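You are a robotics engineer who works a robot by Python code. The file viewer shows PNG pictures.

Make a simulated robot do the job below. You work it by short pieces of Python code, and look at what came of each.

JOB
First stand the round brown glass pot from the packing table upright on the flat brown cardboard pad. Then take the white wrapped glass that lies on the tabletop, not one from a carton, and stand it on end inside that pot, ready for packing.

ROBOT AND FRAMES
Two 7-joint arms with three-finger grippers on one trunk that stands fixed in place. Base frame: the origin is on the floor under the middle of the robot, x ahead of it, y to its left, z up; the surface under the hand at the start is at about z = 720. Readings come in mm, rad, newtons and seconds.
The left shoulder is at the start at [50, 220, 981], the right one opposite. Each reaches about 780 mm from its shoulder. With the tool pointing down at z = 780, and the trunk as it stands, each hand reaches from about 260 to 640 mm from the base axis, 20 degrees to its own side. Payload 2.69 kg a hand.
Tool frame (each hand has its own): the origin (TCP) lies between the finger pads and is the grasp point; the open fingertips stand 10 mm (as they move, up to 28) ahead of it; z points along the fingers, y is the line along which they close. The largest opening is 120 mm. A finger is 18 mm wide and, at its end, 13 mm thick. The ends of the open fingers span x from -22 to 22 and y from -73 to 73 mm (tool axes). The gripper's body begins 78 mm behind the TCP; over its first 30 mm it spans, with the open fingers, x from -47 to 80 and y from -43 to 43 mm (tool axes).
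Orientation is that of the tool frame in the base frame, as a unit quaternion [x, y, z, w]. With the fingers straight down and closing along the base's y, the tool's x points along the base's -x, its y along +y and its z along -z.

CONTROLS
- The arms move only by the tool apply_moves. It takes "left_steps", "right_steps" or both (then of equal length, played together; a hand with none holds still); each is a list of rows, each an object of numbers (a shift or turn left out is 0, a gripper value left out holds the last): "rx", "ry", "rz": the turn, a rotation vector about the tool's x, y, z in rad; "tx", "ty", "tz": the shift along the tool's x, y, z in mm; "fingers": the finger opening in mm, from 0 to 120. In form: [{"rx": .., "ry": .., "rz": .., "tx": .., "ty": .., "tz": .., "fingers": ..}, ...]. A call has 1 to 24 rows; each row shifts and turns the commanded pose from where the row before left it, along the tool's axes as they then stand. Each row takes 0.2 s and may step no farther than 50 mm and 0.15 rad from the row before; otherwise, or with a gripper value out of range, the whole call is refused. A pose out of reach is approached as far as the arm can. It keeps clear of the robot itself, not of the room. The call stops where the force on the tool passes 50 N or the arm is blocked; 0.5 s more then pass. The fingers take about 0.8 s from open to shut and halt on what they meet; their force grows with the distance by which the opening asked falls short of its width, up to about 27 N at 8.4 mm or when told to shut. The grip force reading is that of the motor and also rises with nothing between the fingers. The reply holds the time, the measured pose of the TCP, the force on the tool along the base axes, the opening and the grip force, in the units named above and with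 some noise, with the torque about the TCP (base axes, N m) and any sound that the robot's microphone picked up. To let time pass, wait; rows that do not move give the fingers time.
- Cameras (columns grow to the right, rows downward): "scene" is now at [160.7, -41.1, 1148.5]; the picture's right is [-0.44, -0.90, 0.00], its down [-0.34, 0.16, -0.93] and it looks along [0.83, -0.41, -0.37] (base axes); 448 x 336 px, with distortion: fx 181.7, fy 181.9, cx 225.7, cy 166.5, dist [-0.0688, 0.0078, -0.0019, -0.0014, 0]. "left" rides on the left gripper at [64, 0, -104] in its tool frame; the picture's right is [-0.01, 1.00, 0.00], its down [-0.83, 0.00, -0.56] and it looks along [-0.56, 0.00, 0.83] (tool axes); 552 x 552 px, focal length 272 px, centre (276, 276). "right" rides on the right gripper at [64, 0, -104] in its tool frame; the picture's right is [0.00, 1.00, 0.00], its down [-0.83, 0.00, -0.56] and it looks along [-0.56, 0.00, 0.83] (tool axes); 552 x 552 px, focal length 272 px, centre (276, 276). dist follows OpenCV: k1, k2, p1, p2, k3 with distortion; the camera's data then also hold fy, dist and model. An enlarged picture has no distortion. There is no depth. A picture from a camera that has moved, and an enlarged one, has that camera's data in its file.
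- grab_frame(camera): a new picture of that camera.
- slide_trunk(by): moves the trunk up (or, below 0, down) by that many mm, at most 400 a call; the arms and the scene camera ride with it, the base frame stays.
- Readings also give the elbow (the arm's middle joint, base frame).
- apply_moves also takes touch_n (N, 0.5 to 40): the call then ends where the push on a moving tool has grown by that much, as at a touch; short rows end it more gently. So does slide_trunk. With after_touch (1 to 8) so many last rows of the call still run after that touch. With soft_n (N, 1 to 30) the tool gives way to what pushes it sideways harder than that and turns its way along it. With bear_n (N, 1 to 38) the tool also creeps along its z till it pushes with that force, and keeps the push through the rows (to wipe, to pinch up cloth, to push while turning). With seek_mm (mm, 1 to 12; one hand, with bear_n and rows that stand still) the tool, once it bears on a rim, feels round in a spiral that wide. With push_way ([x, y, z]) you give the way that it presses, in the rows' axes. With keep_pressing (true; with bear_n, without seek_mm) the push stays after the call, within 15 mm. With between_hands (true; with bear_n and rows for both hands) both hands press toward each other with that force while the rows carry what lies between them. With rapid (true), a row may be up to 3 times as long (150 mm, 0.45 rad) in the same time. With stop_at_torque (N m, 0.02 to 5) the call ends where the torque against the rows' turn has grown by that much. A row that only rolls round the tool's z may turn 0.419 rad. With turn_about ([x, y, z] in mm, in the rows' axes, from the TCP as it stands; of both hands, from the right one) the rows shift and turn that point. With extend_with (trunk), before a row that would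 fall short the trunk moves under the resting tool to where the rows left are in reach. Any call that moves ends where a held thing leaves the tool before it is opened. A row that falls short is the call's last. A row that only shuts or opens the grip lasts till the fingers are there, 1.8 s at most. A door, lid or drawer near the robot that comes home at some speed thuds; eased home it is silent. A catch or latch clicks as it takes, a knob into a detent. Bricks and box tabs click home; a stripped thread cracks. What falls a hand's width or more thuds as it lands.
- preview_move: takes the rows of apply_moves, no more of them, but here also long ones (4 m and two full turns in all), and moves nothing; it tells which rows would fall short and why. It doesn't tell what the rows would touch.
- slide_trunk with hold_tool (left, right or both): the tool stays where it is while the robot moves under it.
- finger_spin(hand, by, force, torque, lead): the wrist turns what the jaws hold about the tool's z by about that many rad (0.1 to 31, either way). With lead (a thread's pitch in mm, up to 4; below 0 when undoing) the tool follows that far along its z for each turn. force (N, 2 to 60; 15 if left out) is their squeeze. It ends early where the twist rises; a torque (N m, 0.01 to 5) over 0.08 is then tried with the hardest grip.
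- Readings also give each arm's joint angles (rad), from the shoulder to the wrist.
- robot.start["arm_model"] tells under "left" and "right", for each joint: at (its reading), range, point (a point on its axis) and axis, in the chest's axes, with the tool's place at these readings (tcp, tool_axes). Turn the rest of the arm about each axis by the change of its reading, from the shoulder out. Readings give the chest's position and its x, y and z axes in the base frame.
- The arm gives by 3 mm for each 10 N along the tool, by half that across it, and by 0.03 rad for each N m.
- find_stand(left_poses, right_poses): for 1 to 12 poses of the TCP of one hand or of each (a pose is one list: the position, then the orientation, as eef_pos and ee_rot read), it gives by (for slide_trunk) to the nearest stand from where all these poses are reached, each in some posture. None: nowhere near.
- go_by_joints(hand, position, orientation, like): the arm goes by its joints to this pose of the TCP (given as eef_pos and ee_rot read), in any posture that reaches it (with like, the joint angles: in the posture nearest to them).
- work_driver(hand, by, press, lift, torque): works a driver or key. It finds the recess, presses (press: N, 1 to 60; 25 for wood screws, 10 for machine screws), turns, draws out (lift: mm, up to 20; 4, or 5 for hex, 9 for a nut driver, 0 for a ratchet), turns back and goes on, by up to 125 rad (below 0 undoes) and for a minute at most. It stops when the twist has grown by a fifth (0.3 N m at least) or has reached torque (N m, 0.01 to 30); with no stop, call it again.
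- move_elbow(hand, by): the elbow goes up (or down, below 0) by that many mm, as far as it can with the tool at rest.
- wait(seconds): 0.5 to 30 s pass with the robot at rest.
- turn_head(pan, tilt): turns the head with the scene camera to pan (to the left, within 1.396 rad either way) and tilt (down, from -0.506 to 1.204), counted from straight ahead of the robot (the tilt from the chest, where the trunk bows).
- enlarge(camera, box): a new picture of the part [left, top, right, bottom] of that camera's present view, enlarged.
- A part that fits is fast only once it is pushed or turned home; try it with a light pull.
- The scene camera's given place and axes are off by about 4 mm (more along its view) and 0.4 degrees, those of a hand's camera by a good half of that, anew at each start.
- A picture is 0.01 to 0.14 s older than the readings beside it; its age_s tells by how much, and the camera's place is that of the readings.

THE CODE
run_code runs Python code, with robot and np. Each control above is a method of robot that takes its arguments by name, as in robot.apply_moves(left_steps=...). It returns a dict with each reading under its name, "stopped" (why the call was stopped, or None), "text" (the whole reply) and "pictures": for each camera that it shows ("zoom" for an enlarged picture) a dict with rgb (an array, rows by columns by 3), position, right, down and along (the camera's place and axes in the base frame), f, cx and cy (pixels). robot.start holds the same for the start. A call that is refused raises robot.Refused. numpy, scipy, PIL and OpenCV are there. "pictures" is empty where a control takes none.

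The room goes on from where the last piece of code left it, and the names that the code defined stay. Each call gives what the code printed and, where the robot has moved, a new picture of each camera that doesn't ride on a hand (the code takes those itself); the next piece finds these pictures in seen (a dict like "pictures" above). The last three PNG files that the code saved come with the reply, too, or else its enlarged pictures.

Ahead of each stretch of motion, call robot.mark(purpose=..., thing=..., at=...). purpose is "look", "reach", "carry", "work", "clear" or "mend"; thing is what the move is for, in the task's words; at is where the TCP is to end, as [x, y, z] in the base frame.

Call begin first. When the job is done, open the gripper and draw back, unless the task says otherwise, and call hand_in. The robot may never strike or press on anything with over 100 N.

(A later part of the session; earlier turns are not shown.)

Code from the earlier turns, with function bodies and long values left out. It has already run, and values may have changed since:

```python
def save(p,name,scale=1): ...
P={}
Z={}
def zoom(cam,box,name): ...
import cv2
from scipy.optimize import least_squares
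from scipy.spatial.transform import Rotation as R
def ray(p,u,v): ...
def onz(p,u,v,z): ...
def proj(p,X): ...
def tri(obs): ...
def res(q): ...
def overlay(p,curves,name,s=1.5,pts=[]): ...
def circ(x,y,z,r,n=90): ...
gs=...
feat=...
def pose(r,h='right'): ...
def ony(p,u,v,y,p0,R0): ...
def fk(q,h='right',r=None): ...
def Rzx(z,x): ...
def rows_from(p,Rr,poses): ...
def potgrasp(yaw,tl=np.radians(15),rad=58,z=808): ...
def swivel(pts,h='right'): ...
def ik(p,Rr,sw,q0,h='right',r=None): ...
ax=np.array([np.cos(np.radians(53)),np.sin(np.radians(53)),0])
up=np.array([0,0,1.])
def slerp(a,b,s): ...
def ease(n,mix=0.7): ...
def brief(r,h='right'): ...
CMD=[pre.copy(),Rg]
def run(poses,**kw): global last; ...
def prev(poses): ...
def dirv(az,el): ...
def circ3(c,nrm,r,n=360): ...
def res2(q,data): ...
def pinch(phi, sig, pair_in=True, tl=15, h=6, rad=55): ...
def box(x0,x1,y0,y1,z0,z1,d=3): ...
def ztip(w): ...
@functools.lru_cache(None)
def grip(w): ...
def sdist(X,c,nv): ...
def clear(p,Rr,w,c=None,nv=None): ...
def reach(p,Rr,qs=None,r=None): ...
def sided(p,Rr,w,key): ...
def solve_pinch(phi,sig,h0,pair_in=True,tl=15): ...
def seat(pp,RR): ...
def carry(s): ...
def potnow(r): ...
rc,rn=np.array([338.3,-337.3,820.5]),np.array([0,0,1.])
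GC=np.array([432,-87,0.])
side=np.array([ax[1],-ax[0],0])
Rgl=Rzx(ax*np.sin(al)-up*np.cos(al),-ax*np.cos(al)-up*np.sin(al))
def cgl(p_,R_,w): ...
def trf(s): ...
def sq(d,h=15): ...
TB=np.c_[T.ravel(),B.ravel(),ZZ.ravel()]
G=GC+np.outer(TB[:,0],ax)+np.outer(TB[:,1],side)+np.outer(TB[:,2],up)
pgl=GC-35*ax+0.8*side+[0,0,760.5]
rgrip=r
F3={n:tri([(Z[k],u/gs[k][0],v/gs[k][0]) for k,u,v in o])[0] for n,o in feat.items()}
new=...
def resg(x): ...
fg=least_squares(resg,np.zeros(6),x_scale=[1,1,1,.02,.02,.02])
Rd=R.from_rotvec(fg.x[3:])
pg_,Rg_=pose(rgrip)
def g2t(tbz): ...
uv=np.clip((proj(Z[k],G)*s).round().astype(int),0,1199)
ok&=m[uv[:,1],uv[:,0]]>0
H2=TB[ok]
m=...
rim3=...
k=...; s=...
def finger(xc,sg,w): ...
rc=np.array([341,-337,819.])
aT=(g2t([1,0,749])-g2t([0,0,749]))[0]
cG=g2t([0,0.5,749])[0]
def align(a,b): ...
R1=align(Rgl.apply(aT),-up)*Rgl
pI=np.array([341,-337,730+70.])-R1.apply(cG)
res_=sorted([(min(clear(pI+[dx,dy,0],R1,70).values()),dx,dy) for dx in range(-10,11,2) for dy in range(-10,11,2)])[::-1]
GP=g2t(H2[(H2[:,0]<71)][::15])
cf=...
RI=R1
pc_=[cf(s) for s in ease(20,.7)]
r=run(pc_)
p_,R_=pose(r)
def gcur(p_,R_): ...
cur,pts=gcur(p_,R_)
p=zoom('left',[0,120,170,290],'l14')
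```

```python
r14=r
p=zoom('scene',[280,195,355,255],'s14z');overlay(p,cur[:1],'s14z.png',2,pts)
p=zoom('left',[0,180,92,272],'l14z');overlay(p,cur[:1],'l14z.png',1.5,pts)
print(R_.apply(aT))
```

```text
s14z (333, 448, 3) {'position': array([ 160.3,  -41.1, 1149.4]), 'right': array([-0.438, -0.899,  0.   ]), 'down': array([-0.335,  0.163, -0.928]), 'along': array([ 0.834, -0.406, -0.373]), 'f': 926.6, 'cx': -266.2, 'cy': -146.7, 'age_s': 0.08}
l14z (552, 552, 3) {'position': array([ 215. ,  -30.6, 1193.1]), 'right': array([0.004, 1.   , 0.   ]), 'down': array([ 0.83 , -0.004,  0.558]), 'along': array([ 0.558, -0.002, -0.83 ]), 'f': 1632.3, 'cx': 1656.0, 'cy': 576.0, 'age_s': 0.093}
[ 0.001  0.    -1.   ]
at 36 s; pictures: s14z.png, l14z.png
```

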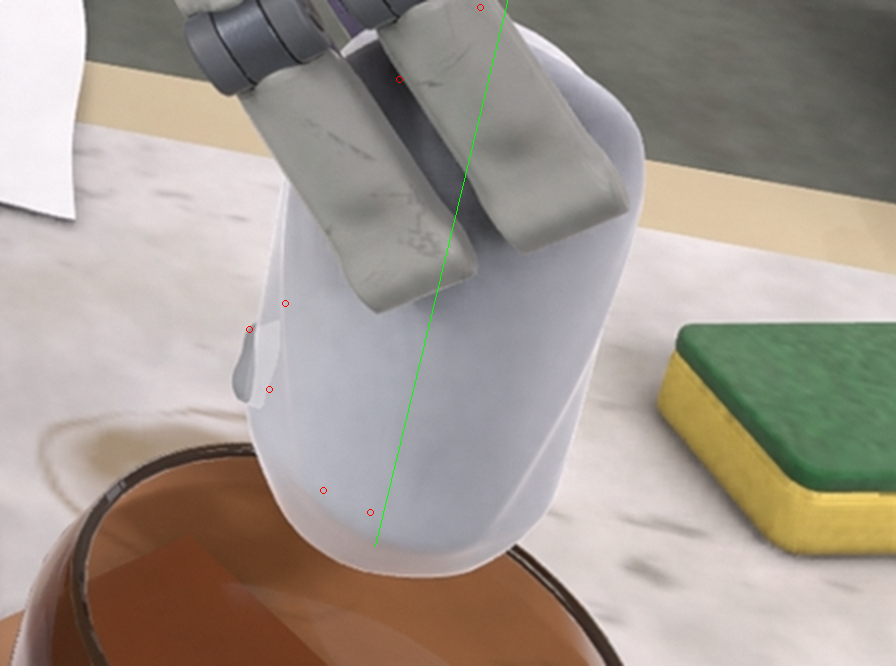

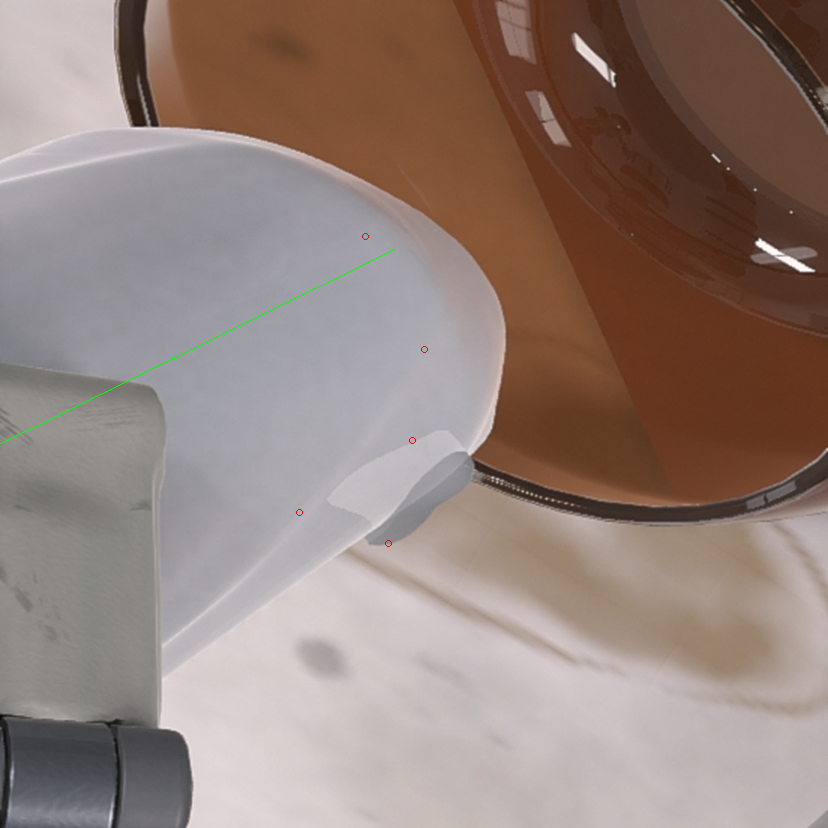

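```python
rc=np.array([340,-337.5,819.])
pI=np.array([334.5,-335,800.])-RI.apply(cG);print(pI,clear(pI,RI,61),clear(pI,RI,70),clear(pI-[0,0,5],RI,61))
a0=CMD[0].copy();a1=pI+[0,0,16]
r=run([(a0+(a1-a0)*s,RI,44) for s in ease(9,.8)])
p_,R_=pose(r);cur,pts=gcur(p_,R_)
P['r15']=Z['r15']=robot.grab_frame(camera='right')['pictures']['right'];overlay(P['r15'],cur,'r15.png',2)
p=zoom('scene',[255,215,370,303],'s15');overlay(p,cur,'s15.png',2.4)
p=zoom('left',[0,125,145,270],'l15');overlay(p,cur,'l15.png',1.5)
```

```text
[ 348.03  -331.372  839.599] {'s': 7.4, 'a': 17.1, 'b': 0.8, 'rest': 13.6} {'s': 3.3, 'a': 18.0, 'b': 0.8, 'rest': 13.2} {'s': 4.6, 'a': 12.6, 'b': 1.2, 'rest': 8.6}
stopped None t 38.1 {'eef_pos': [349.9, -330.7, 855.9], 'ee_rot': [-0.341, 0.862, 0.013, -0.374], 'contact_force': [0.0, -0.7, -1.3], 'ft_torque': [0.01, -0.02, -0.01], 'width': 61.2, 'gripper_force': 26.3, 'joint angles': [2.768, 0.436, 0.316, 1.496, -0.672, -1.747, -0.443], 'elbow': [266.6, -335.4, 1144.6], "joints allow a turn about the tool's z of": [3.316, -2.793]} [32.2, -0.2, 991.3]
  > right joints allow a turn about the tool's z of: [3.316, -2.793]
s15 (333, 448, 3) {'position': array([ 160.5,  -41.2, 1149.4]), 'right': array([-0.438, -0.899,  0.   ]), 'down': array([-0.335,  0.163, -0.928]), 'along': array([ 0.834, -0.406, -0.373]), 'f': 597.1, 'cx': -85.5, 'cy': -160.7, 'age_s': 0.062}
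l15 (552, 552, 3) {'position': array([ 215.2,  -30.6, 1193.1]), 'right': array([0.004, 1.   , 0.   ]), 'down': array([ 0.83 , -0.003,  0.558]), 'along': array([ 0.558, -0.002, -0.83 ]), 'f': 1035.7, 'cx': 1050.7, 'cy': 574.8, 'age_s': 0.075}
at 38 s; pictures: scene, r15.png, s15.png, l15.png
```

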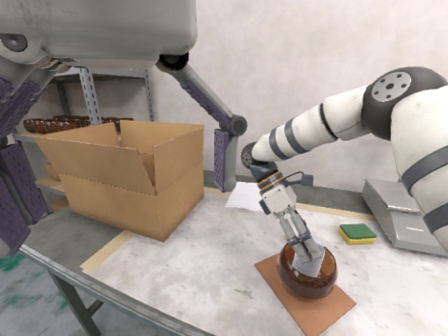

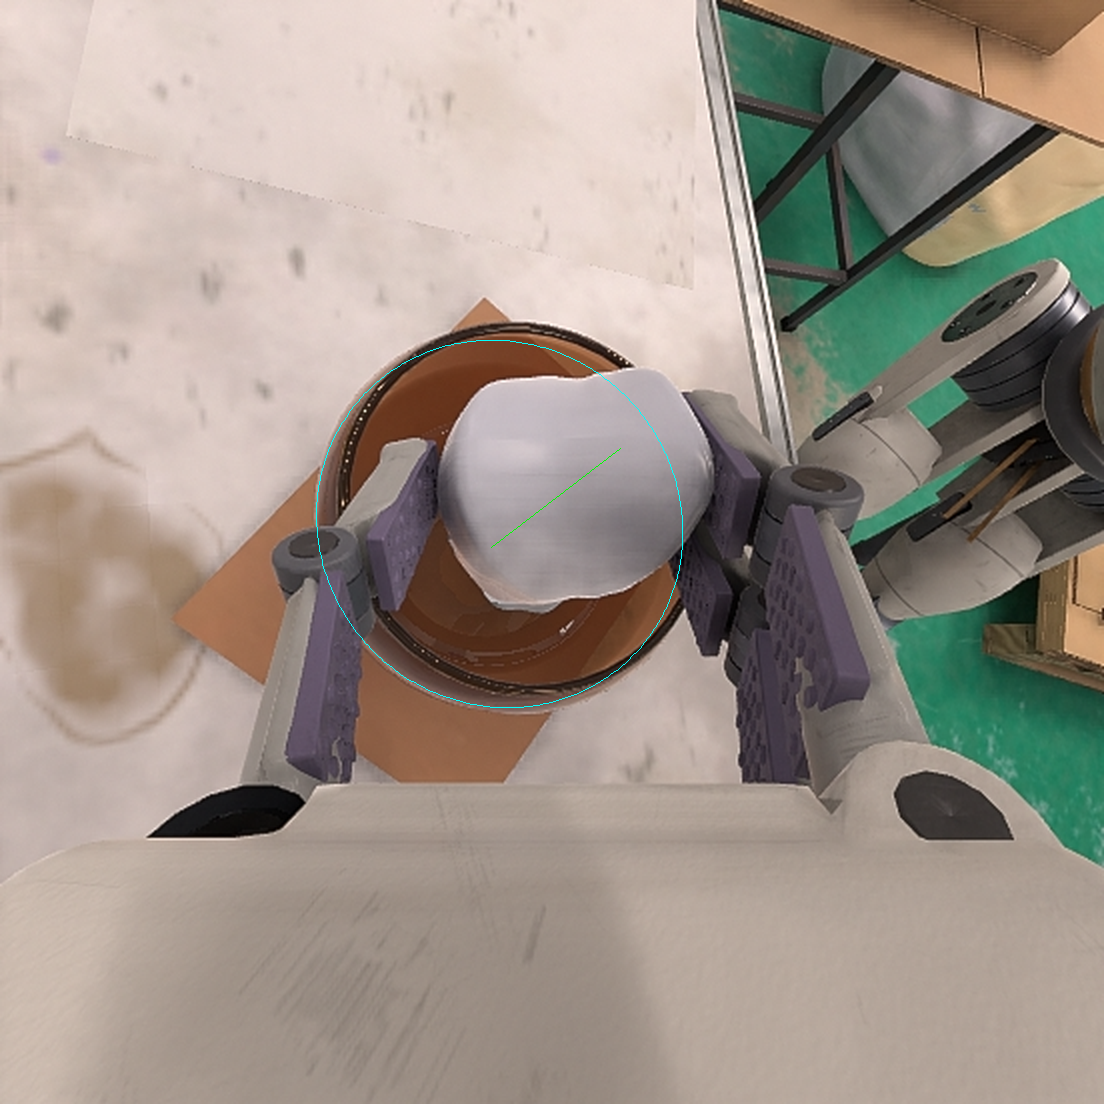

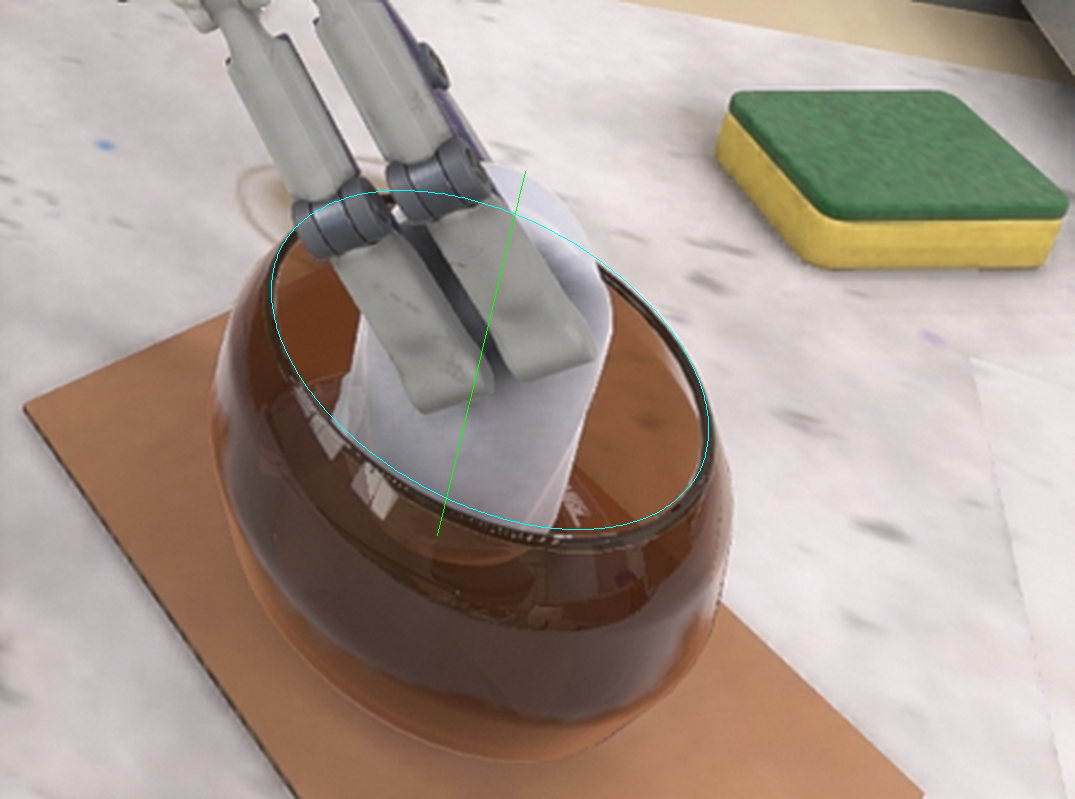

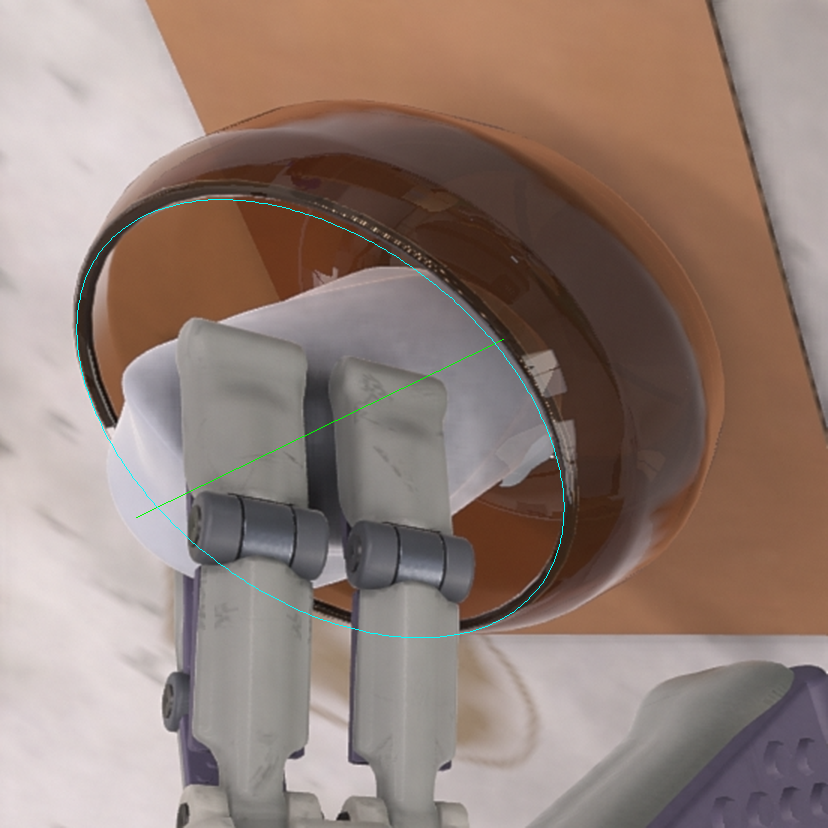

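```python
rim4={'l14':(1.5,[(69,305),(85,248),(130,212),(200,202),(280,220),(370,268),(440,338),(478,420),(480,500),(440,553),(370,572),(300,565)]),
'l15':(1.5,[(84,310),(100,245),(150,202),(230,189),(330,208),(430,262),(510,342),(565,445),(570,530),(535,597),(470,626),(110,425)]),
's14':(2.4,[(315,405),(330,358),(385,333),(335,470),(395,530),(470,566),(550,572),(605,548),(624,505),(605,445),(565,395)]),
's15':(2.4,[(268,295),(285,240),(290,375),(360,460),(450,518),(550,542),(640,532),(700,490),(708,430),(675,345),(610,275)]),
'r15':(2,[(342,500),(358,428),(400,368),(460,335),(520,327),(580,338),(625,360),(385,632),(440,672),(520,690),(590,678),(650,640),(680,600)])}
for zz in (819,):
  for k,(s,pts) in rim4.items():
    gq=least_squares(lambda q:[np.hypot(*(onz(Z[k],u/s,v/s,zz)[:2]-q[:2]))-q[2] for u,v in pts],[338,-337,55]);print(zz,k,gq.x,np.abs(gq.fun).max().round(1))
print('pad corner',onz(Z['l14'],749/1.5,565/1.5,723),onz(Z['l_pot8'],748/1.5,614/1.5,723),onz(Z['s14'],140/2.4,490/2.4,723),onz(Z['s15'],24/2.4,408/2.4,723))
print(Z['r15']['position'],p_+R_.apply([64,0,-104]),Z['r14']['position'],pose(r14)[0]+pose(r14)[1].apply([64,0,-104]))
```

```text
819 l14 [ 341.113 -336.309   54.434] 0.6
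819 l15 [ 337.469 -333.952   54.623] 0.4
819 s14 [ 341.118 -336.078   54.616] 1.2
819 s15 [ 337.557 -333.501   54.713] 0.9
819 r15 [ 332.604 -335.632   54.738] 1.8
pad corner [ 438.83  -262.988  723.   ] [ 438.978 -263.223  723.   ] [ 438.839 -261.99   723.   ] [ 438.667 -262.06   723.   ]
[ 385.9 -346.1  971.3] [ 386.73  -344.76   971.476] [ 388.2 -347.3 1070.5] [ 389.052 -346.182 1072.367]
at 38 s; pictures: none, as the robot has not moved
```

```python
r15=r
def wire(p_,R_,w):
    out=[];zt=ztip(w)
    for xc,sg in((0,-1),(13,1),(-13,1)):
        for y in (w/2,w/2+13):
            out.append((p_+R_.apply([[xc-9,sg*y,zt],[xc+9,sg*y,zt],[xc+9,sg*y,zt-46],[xc-9,sg*y,zt-46],[xc-9,sg*y,zt]]),'red'))
    return out
from scipy.spatial import ConvexHull
def secs(p_,R_):
    out=[]
    for t in (-35,-8,19,37,55):
        m=H2[np.abs(H2[:,0]-t)<.8];v=ConvexHull(m[:,1:]).vertices;out.append((p_+R_.apply(g2t(m[np.r_[v,v[0]]])),'yellow'))
    return out
p4,R4=pose(r14)
overlay(Z['s14z'],wire(p4,R4,61)+secs(p4,R4),'a.png',2)
overlay(Z['l14z'],wire(p4,R4,61)+secs(p4,R4),'b.png',1.5)
overlay(Z['r15'],wire(p_,R_,61)+secs(p_,R_),'c.png',2)
```

```text
at 38 s; pictures: a.png, b.png, c.png
```

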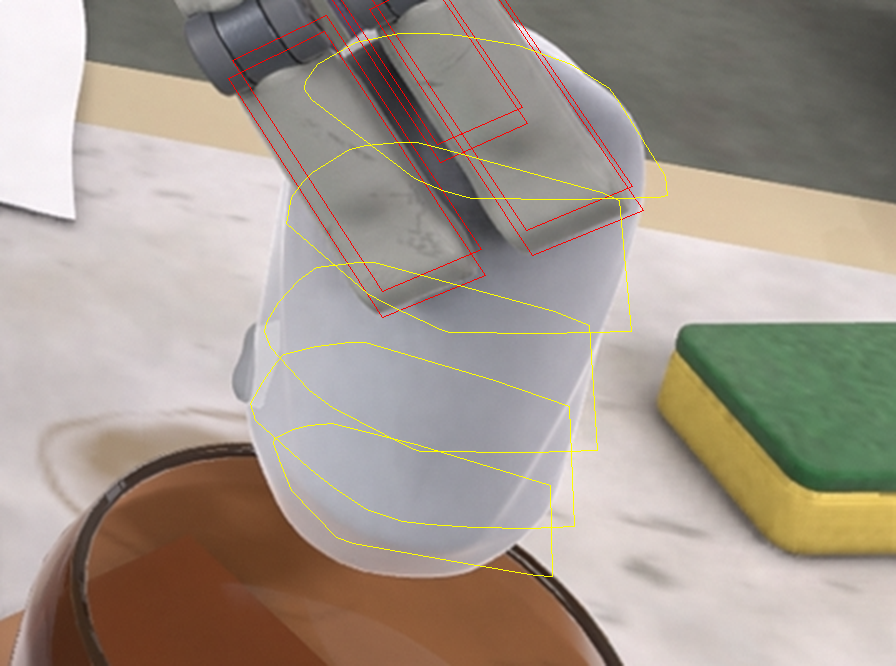

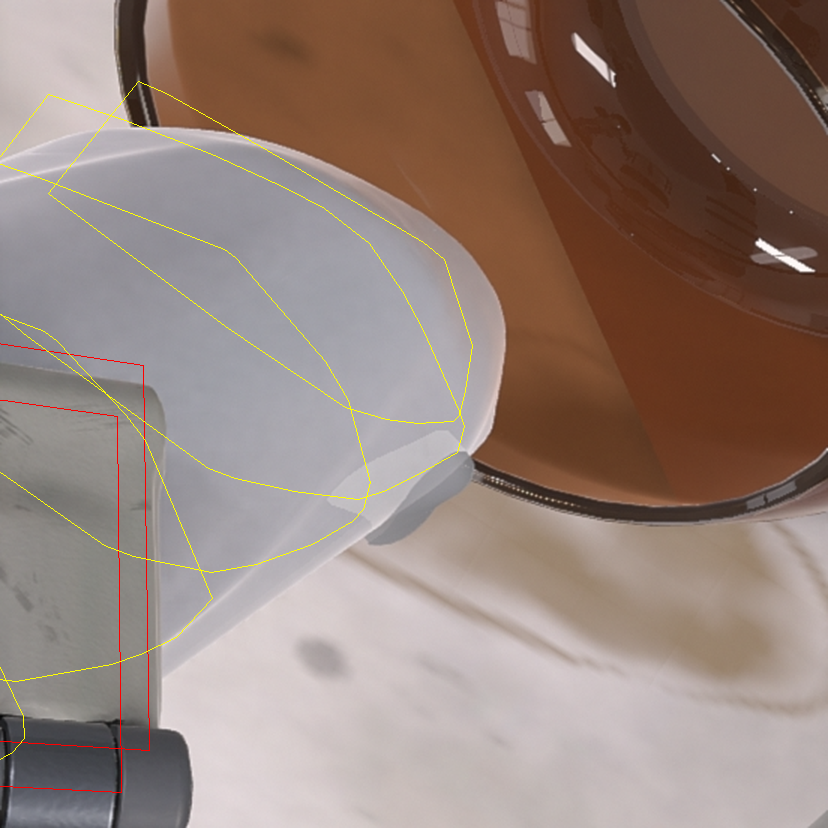

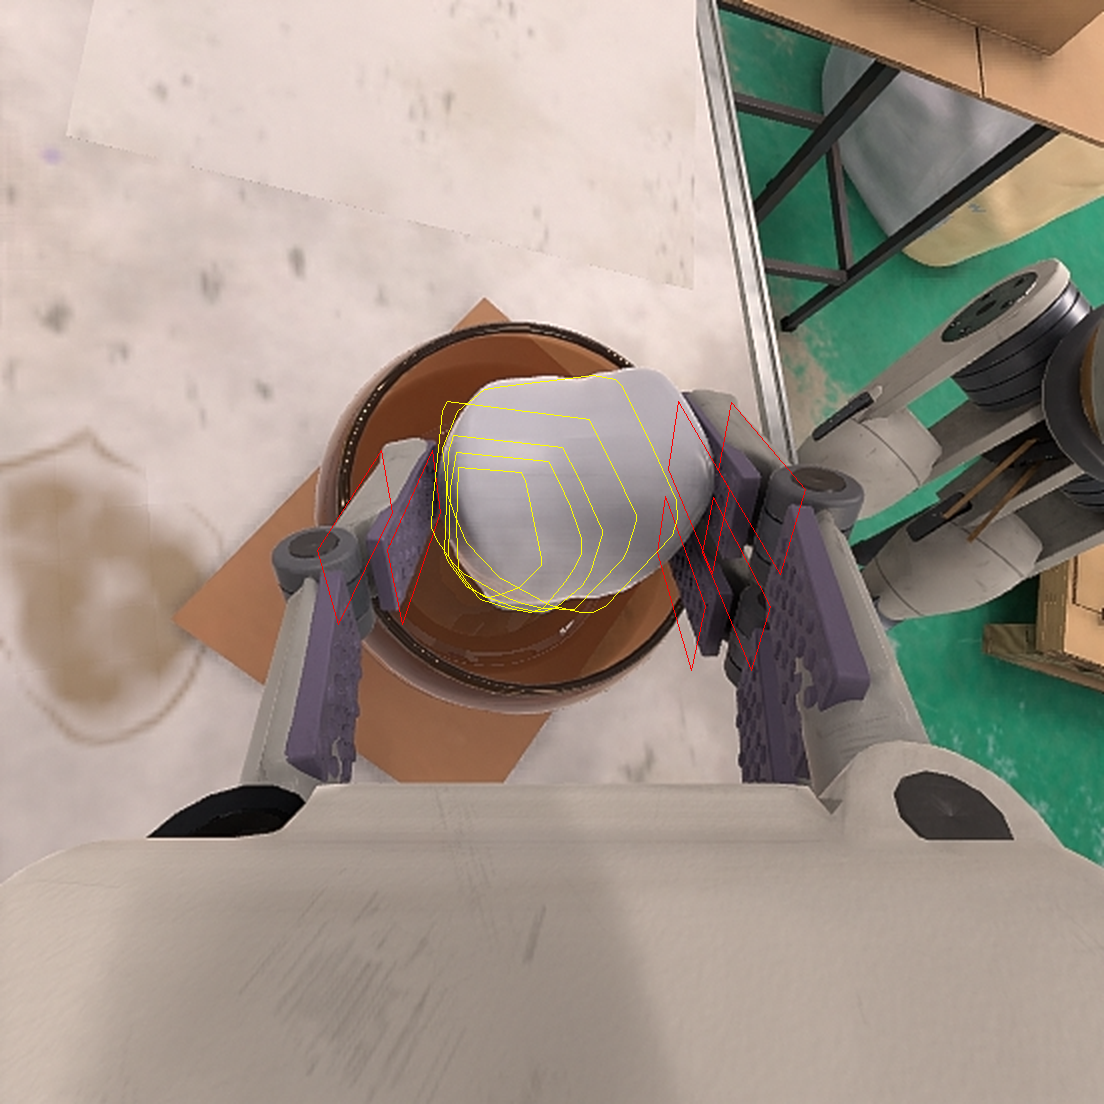

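```python
rc=np.array([337,-334,819.])
dz=np.cumsum([3,3,3,2,2,2,2,2,2,2,2,2])
r=run([(CMD[0]-[0,0,d]+np.array([-3,1.5,0])*min(1,d/9),CMD[1],44) for d in dz],touch_n=3)
p_,R_=pose(r);cur,pts=gcur(p_,R_);print('tip',p_+R_.apply(g2t([70,10,757])),clear(p_,R_,61),clear(p_,R_,70))
P['r16']=Z['r16']=robot.grab_frame(camera='right')['pictures']['right'];overlay(P['r16'],cur,'r16.png',2)
p=zoom('scene',[255,215,370,303],'s16');overlay(p,cur,'s16.png',2.4)
p=zoom('left',[0,125,145,270],'l16');overlay(p,cur,'l16.png',1.5)
```

```text
stopped stopped in row 10 (right hand): the force on the tool changed by as much as was asked; the commanded pose now lies on the row's line, as far along as the tool got t 40.5 {'eef_pos': [347.2, -329.8, 836.0], 'ee_rot': [-0.341, 0.862, 0.013, -0.374], 'contact_force': [0.0, -0.1, 0.7], 'ft_torque': [-0.04, -0.01, 0.0], 'width': 61.2, 'gripper_force': 26.2, 'joint angles': [2.737, 0.435, 0.309, 1.522, -0.677, -1.695, -0.424], 'elbow': [266.0, -334.4, 1140.2], "joints allow a turn about the tool's z of": [3.142, -2.793]} [32.2, -0.1, 991.3]
  > right joints allow a turn about the tool's z of: [3.142, -2.793]
  > stopped in row 10 (right hand): the force on the tool changed by as much as was asked; the commanded pose now lies on the row's line, as far along as the tool got
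tip [[ 345.875 -336.383  726.403]] {'s': 3.1, 'a': 15.2, 'b': 3.6, 'rest': 10.0} {'s': -1.0, 'a': 15.3, 'b': -0.6, 'rest': 10.7}
s16 (333, 448, 3) {'position': array([ 160.4,  -41.1, 1149.4]), 'right': array([-0.438, -0.899,  0.   ]), 'down': array([-0.335,  0.163, -0.928]), 'along': array([ 0.834, -0.406, -0.373]), 'f': 597.1, 'cx': -85.5, 'cy': -160.7, 'age_s': 0.064}
l16 (552, 552, 3) {'position': array([ 215.1,  -30.5, 1193.1]), 'right': array([ 0.004,  1.   , -0.   ]), 'down': array([ 0.83 , -0.003,  0.558]), 'along': array([ 0.558, -0.002, -0.83 ]), 'f': 1035.7, 'cx': 1050.7, 'cy': 574.8, 'age_s': 0.076}
at 41 s; pictures: scene, r16.png, s16.png, l16.png
```

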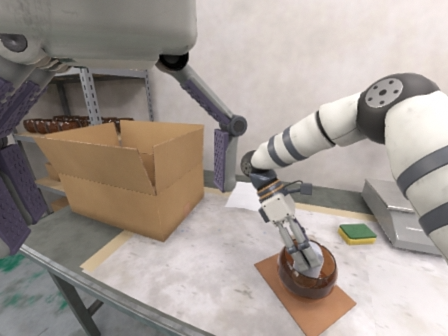

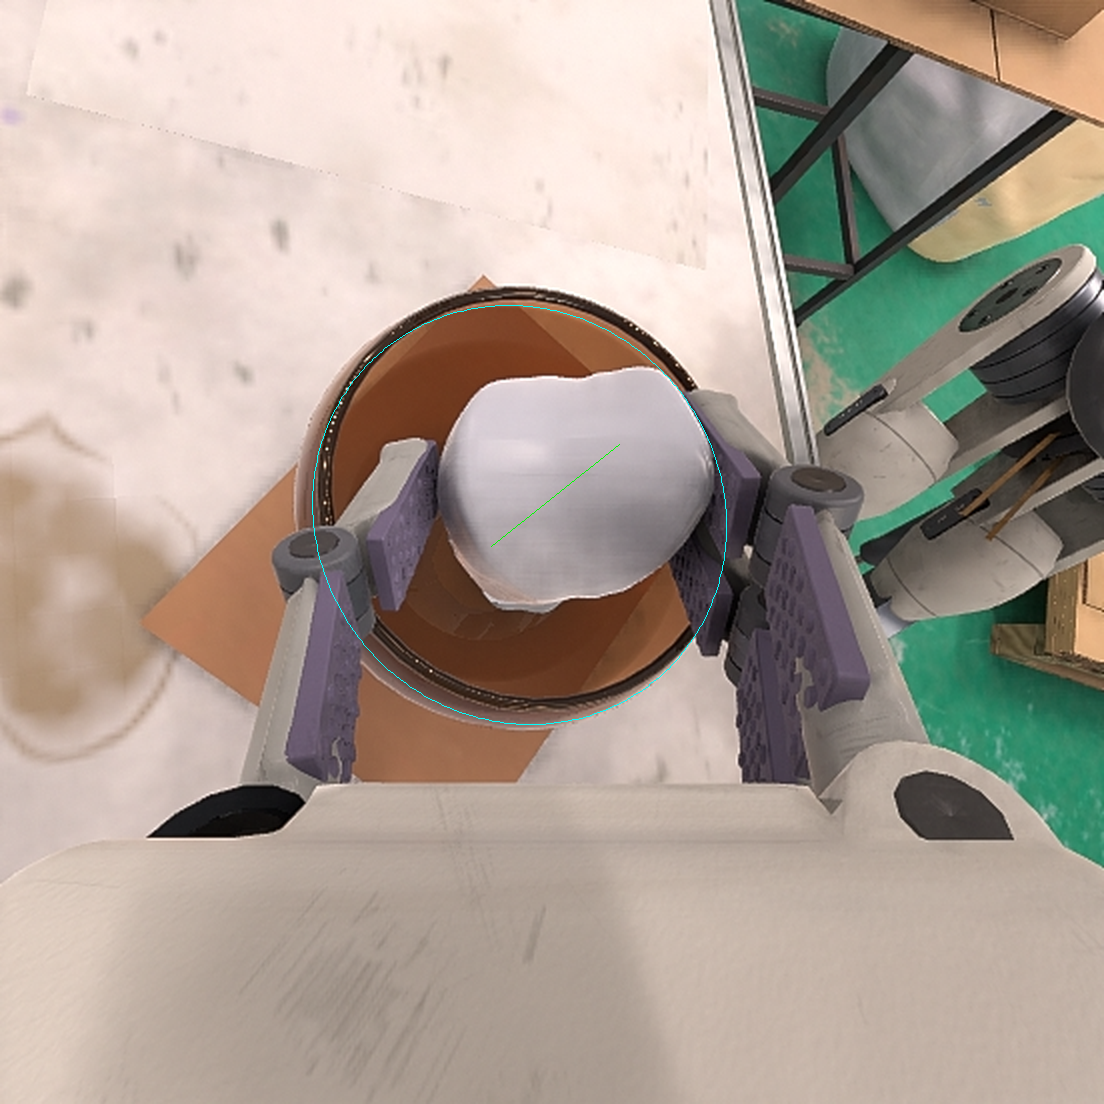

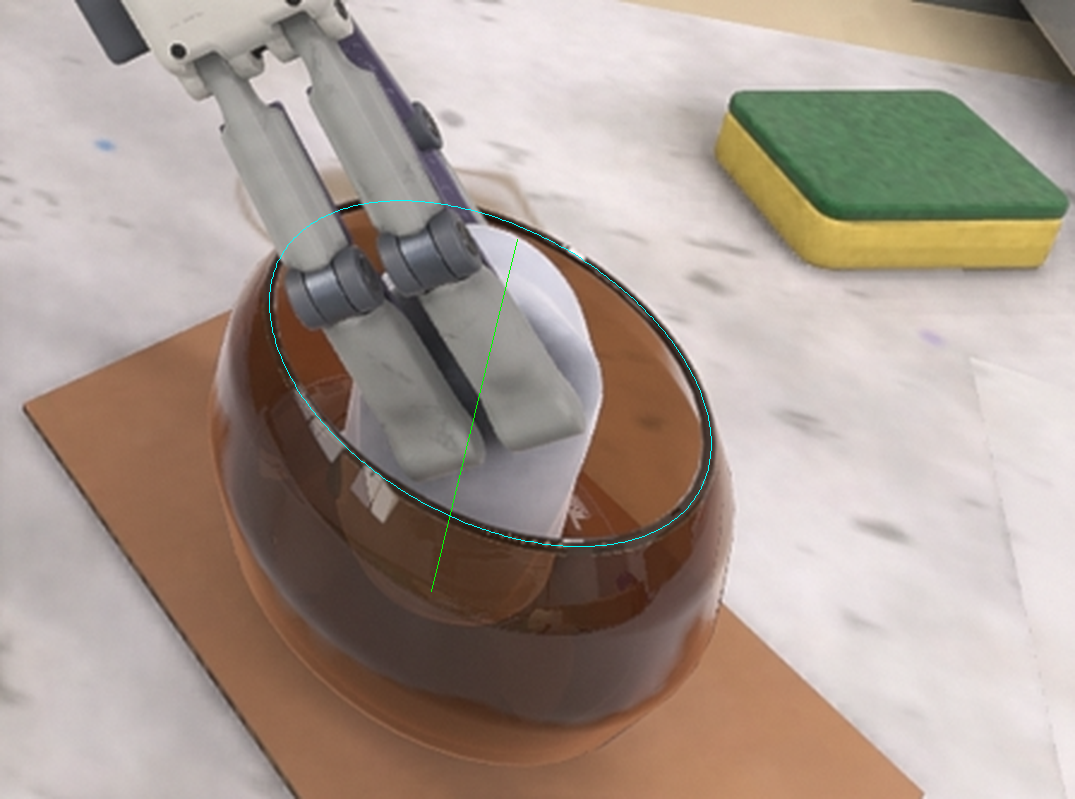

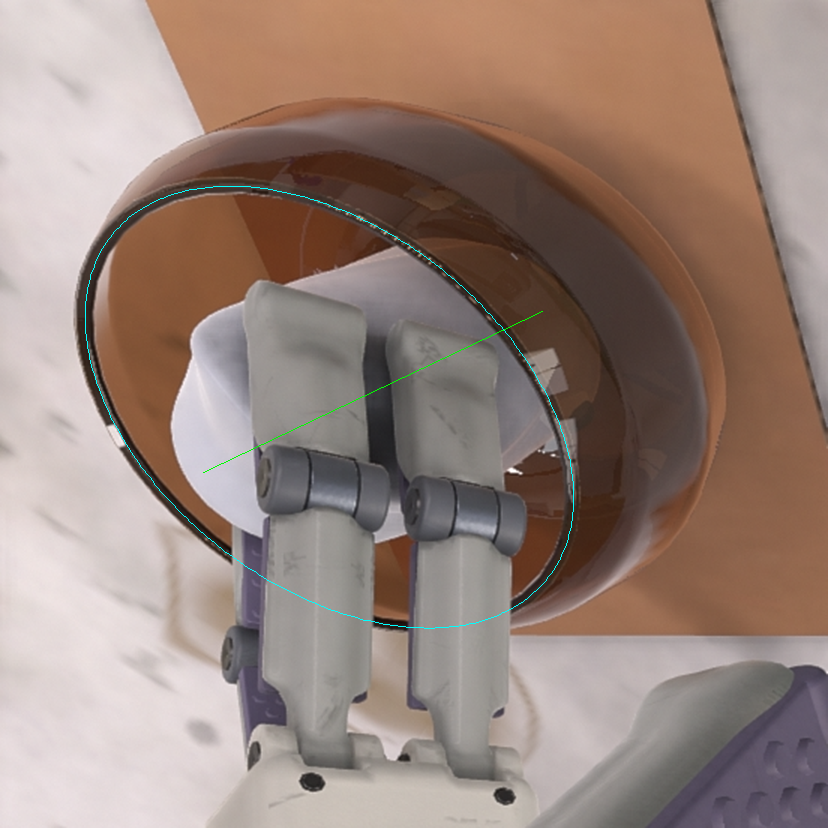

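```python
pR=CMD[0].copy();RR=CMD[1];yv=RR.apply([0,1,0]);zv=RR.apply([0,0,1])
uv_=up-yv*(up@yv);uv_/=np.linalg.norm(uv_);ov=uv_-0.5*zv;ov/=np.linalg.norm(ov)
pEnd=pR+ov*135+yv*20
robot.mark(purpose='clear',thing='white wrapped glass',at=pEnd.tolist())
r=run([(pR,RR,68),(pR,RR,68)])
P['r17']=Z['r17']=robot.grab_frame(camera='right')['pictures']['right'];overlay(P['r17'],cur,'r17.png',2)
p=zoom('scene',[255,215,370,303],'s17');overlay(p,cur,'s17.png',2.4)
for d,w in ((4,68),(9,68),(14,68),(19,76),(24,86),(29,96),(35,106),(45,110),(60,110)):
    print(d,w,clear(pR+ov*d+yv*(w-68)/2,RR,w))
```

```text
stopped None t 41.7 {'eef_pos': [346.1, -329.0, 835.9], 'ee_rot': [-0.341, 0.862, 0.013, -0.374], 'contact_force': [-0.2, -0.2, 0.0], 'mean force': [0.26, -0.17, 0.23], 'ft_torque': [-0.03, -0.01, 0.0], 'width': 67.6, 'gripper_force': 0.1, 'joint angles': [2.737, 0.433, 0.311, 1.525, -0.674, -1.693, -0.422], 'elbow': [269.6, -334.1, 1137.4], "joints allow a turn about the tool's z of": [3.142, -2.793]} [32.2, -0.1, 991.3]
  > right joints allow a turn about the tool's z of: [3.142, -2.793]
s17 (333, 448, 3) {'position': array([ 160.4,  -41.2, 1149.4]), 'right': array([-0.438, -0.899,  0.   ]), 'down': array([-0.335,  0.163, -0.928]), 'along': array([ 0.834, -0.406, -0.373]), 'f': 597.1, 'cx': -85.5, 'cy': -160.7, 'age_s': 0.063}
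4 68 {'s': 0.8, 'a': 19.1, 'b': 2.1, 'rest': 14.4}
9 68 {'s': 1.6, 'a': 24.0, 'b': 6.6, 'rest': 19.3}
14 68 {'s': 2.3, 'a': 28.9, 'b': 11.3, 'rest': 24.3}
19 76 {'s': 4.8, 'a': 34.7, 'b': 16.9, 'rest': 30.4}
24 86 {'s': 6.6, 'a': 41.2, 'b': 23.6, 'rest': 37.1}
29 96 {'s': 11.3, 'a': 49.4, 'b': 33.4, 'rest': 44.4}
35 106 {'s': 18.9, 'a': 60.4, 'b': 45.9, 'rest': 53.2}
45 110 {'s': 29.5, 'a': 72.0, 'b': 57.5, 'rest': 64.5}
60 110 {'s': 44.2, 'a': 85.8, 'b': 70.6, 'rest': 79.5}
at 42 s; pictures: scene, r17.png, s17.png
```

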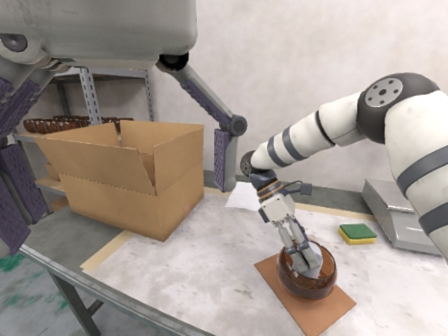

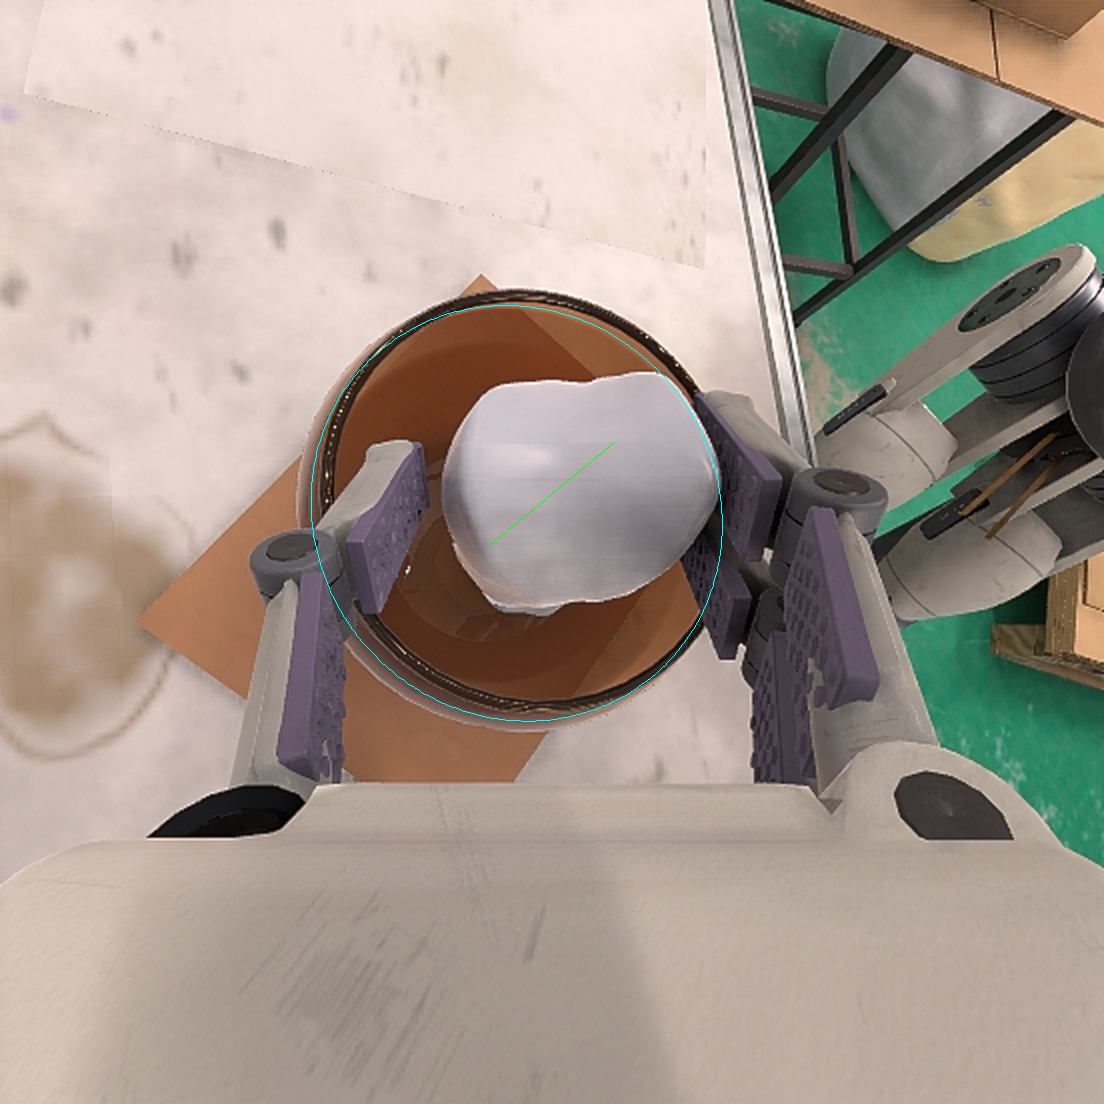

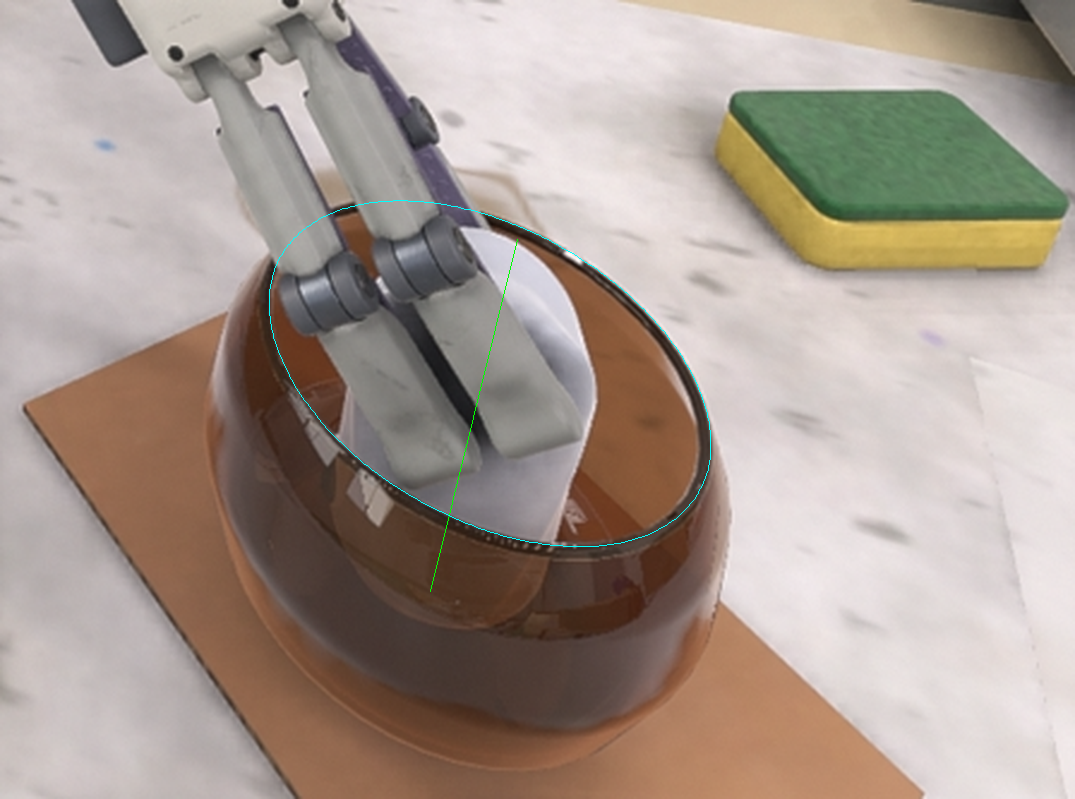

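```python
seq=[(2,68),(5,68),(9,68),(13,68),(18,68),(23,72),(29,78),(36,86),(45,94),(56,102),(70,108),(87,114),(104,120),(119,120),(130,120),(135,120)]
outp=[(pR+ov*d+yv*min(20,(w-68)/2),RR,w) for d,w in seq]
prev(outp)
r=run(outp)
P['r18']=Z['r18']=robot.grab_frame(camera='right')['pictures']['right'];overlay(P['r18'],cur,'r18.png',2)
p=zoom('scene',[245,215,380,336],'s18');overlay(p,cur[:1],'s18.png',2.4)
p=zoom('left',[0,105,165,270],'l18');overlay(p,cur[:1],'l18.png',1.5)
```

```text
every row is in reach
stopped None t 45.3 {'eef_pos': [382.9, -325.2, 968.6], 'ee_rot': [-0.341, 0.863, 0.014, -0.373], 'contact_force': [-0.8, 0.2, 0.6], 'ft_torque': [0.0, 0.02, 0.0], 'width': 119.7, 'gripper_force': 0.0, 'joint angles': [2.864, 0.199, 0.115, 1.148, -0.475, -2.014, -0.749], 'elbow': [256.9, -273.6, 1177.9], "joints allow a turn about the tool's z of": [2.793, -2.269]} [31.7, -0.8, 988.7]
  > right joints allow a turn about the tool's z of: [2.793, -2.269]
s18 (333, 448, 3) {'position': array([ 160.8,  -41. , 1148.6]), 'right': array([-0.438, -0.899,  0.   ]), 'down': array([-0.335,  0.163, -0.928]), 'along': array([ 0.834, -0.406, -0.373]), 'f': 422.0, 'cx': -1.9, 'cy': -113.5, 'age_s': 0.074}
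l18 (552, 552, 3) {'position': array([ 215.1,  -30.5, 1193.1]), 'right': array([0.004, 1.   , 0.   ]), 'down': array([ 0.83 , -0.004,  0.558]), 'along': array([ 0.558, -0.002, -0.83 ]), 'f': 910.1, 'cx': 923.3, 'cy': 572.1, 'age_s': 0.086}
at 45 s; pictures: scene, r18.png, s18.png, l18.png
```

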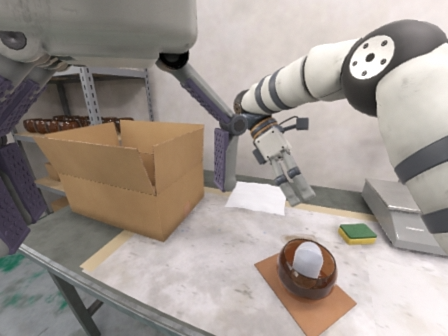

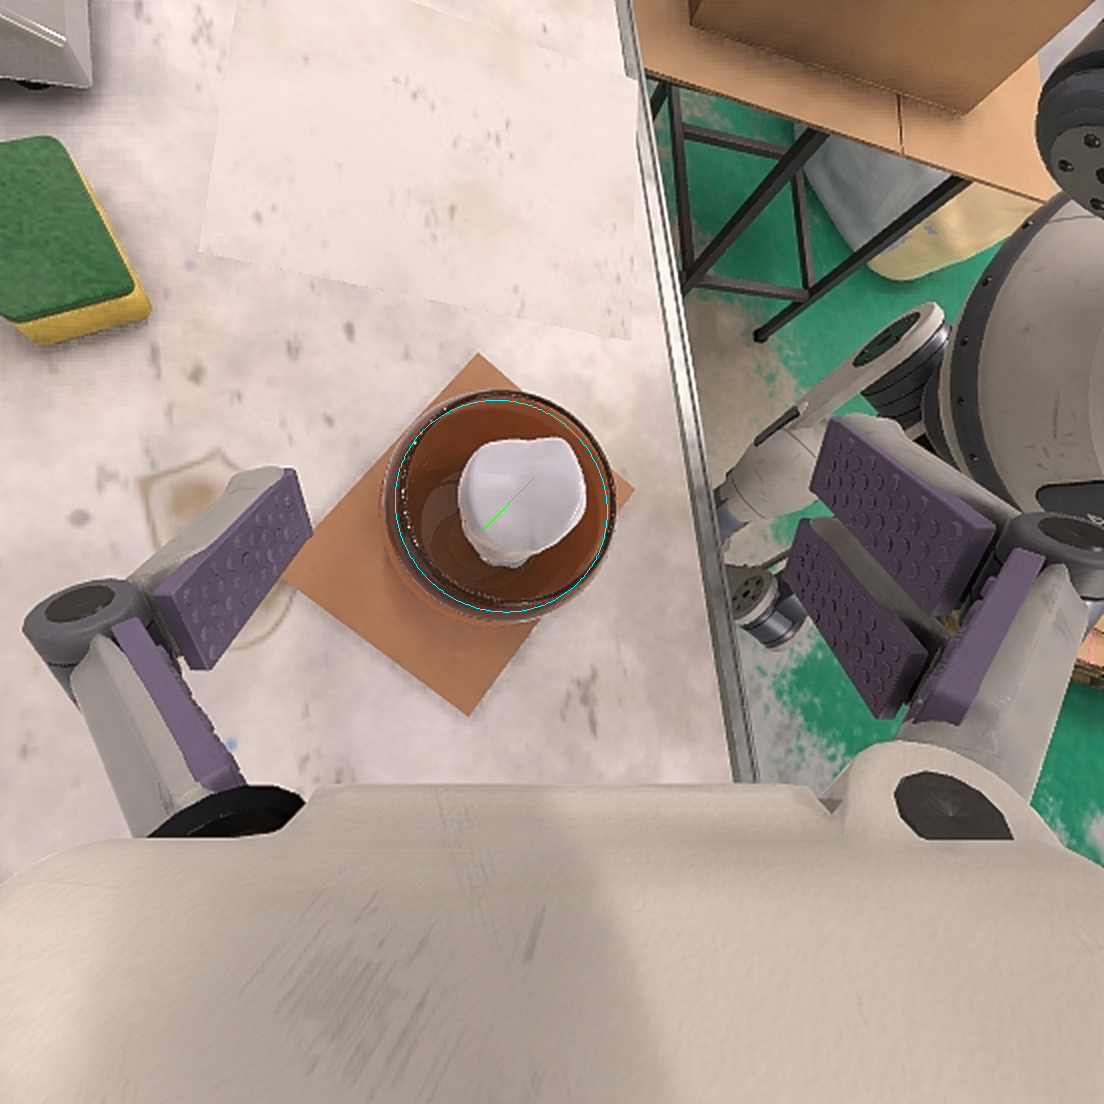

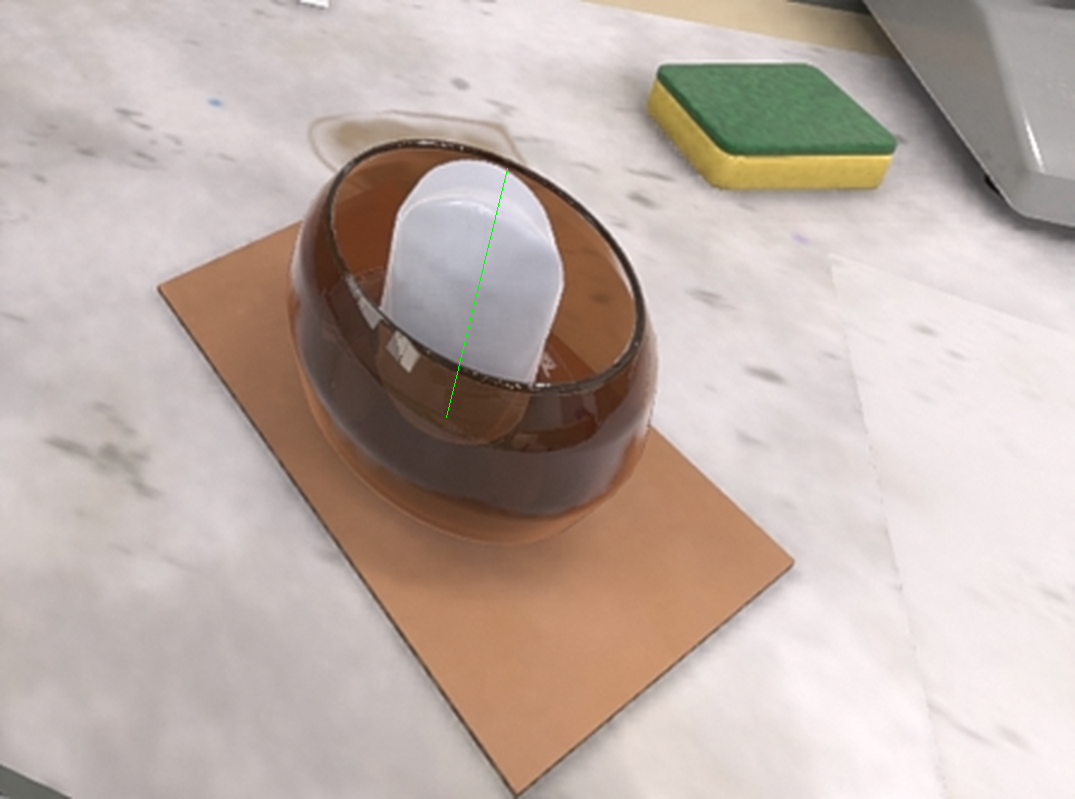

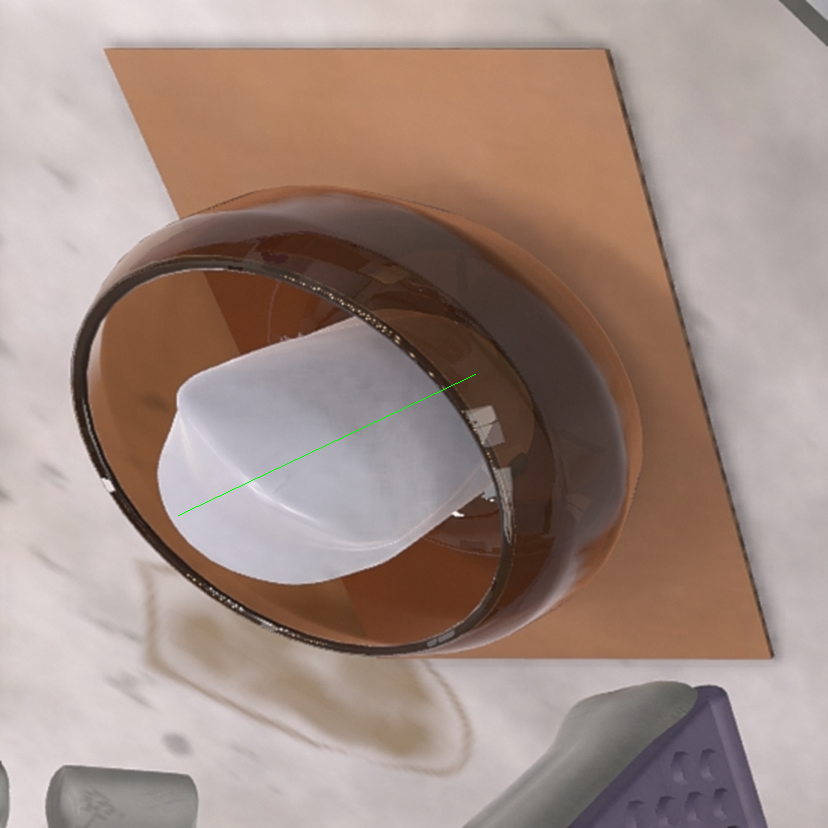

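```python
r=robot.wait(seconds=1.5);brief(r)
p=zoom('left',[0,105,165,270],'l19')
d=np.abs(cv2.GaussianBlur(p['rgb'].astype(np.float32),(5,5),0)-cv2.GaussianBlur(Z['l18']['rgb'].astype(np.float32),(5,5),0)).mean(2);print(d.mean(),d.max(),(d>25).sum())
```

```text
stopped None t 46.8 {'eef_pos': [382.7, -325.3, 968.3], 'ee_rot': [-0.34, 0.863, 0.014, -0.375], 'contact_force': [0.1, -0.3, -0.6], 'mean force': [-0.13, 0.01, 0.14], 'ft_torque': [0.01, 0.03, 0.04], 'width': 119.7, 'gripper_force': 0.1, 'joint angles': [2.864, 0.199, 0.117, 1.15, -0.476, -2.014, -0.747], 'elbow': [256.9, -273.6, 1177.9]} [31.7, -0.9, 988.7]
l19 (552, 552, 3) {'position': array([ 215.1,  -30.5, 1193.1]), 'right': array([ 0.004,  1.   , -0.   ]), 'down': array([ 0.83 , -0.003,  0.558]), 'along': array([ 0.558, -0.002, -0.83 ]), 'f': 910.1, 'cx': 923.3, 'cy': 572.1, 'age_s': 0.085}
8.496537 101.80338 1968
at 47 s; pictures: scene, l19.png
```

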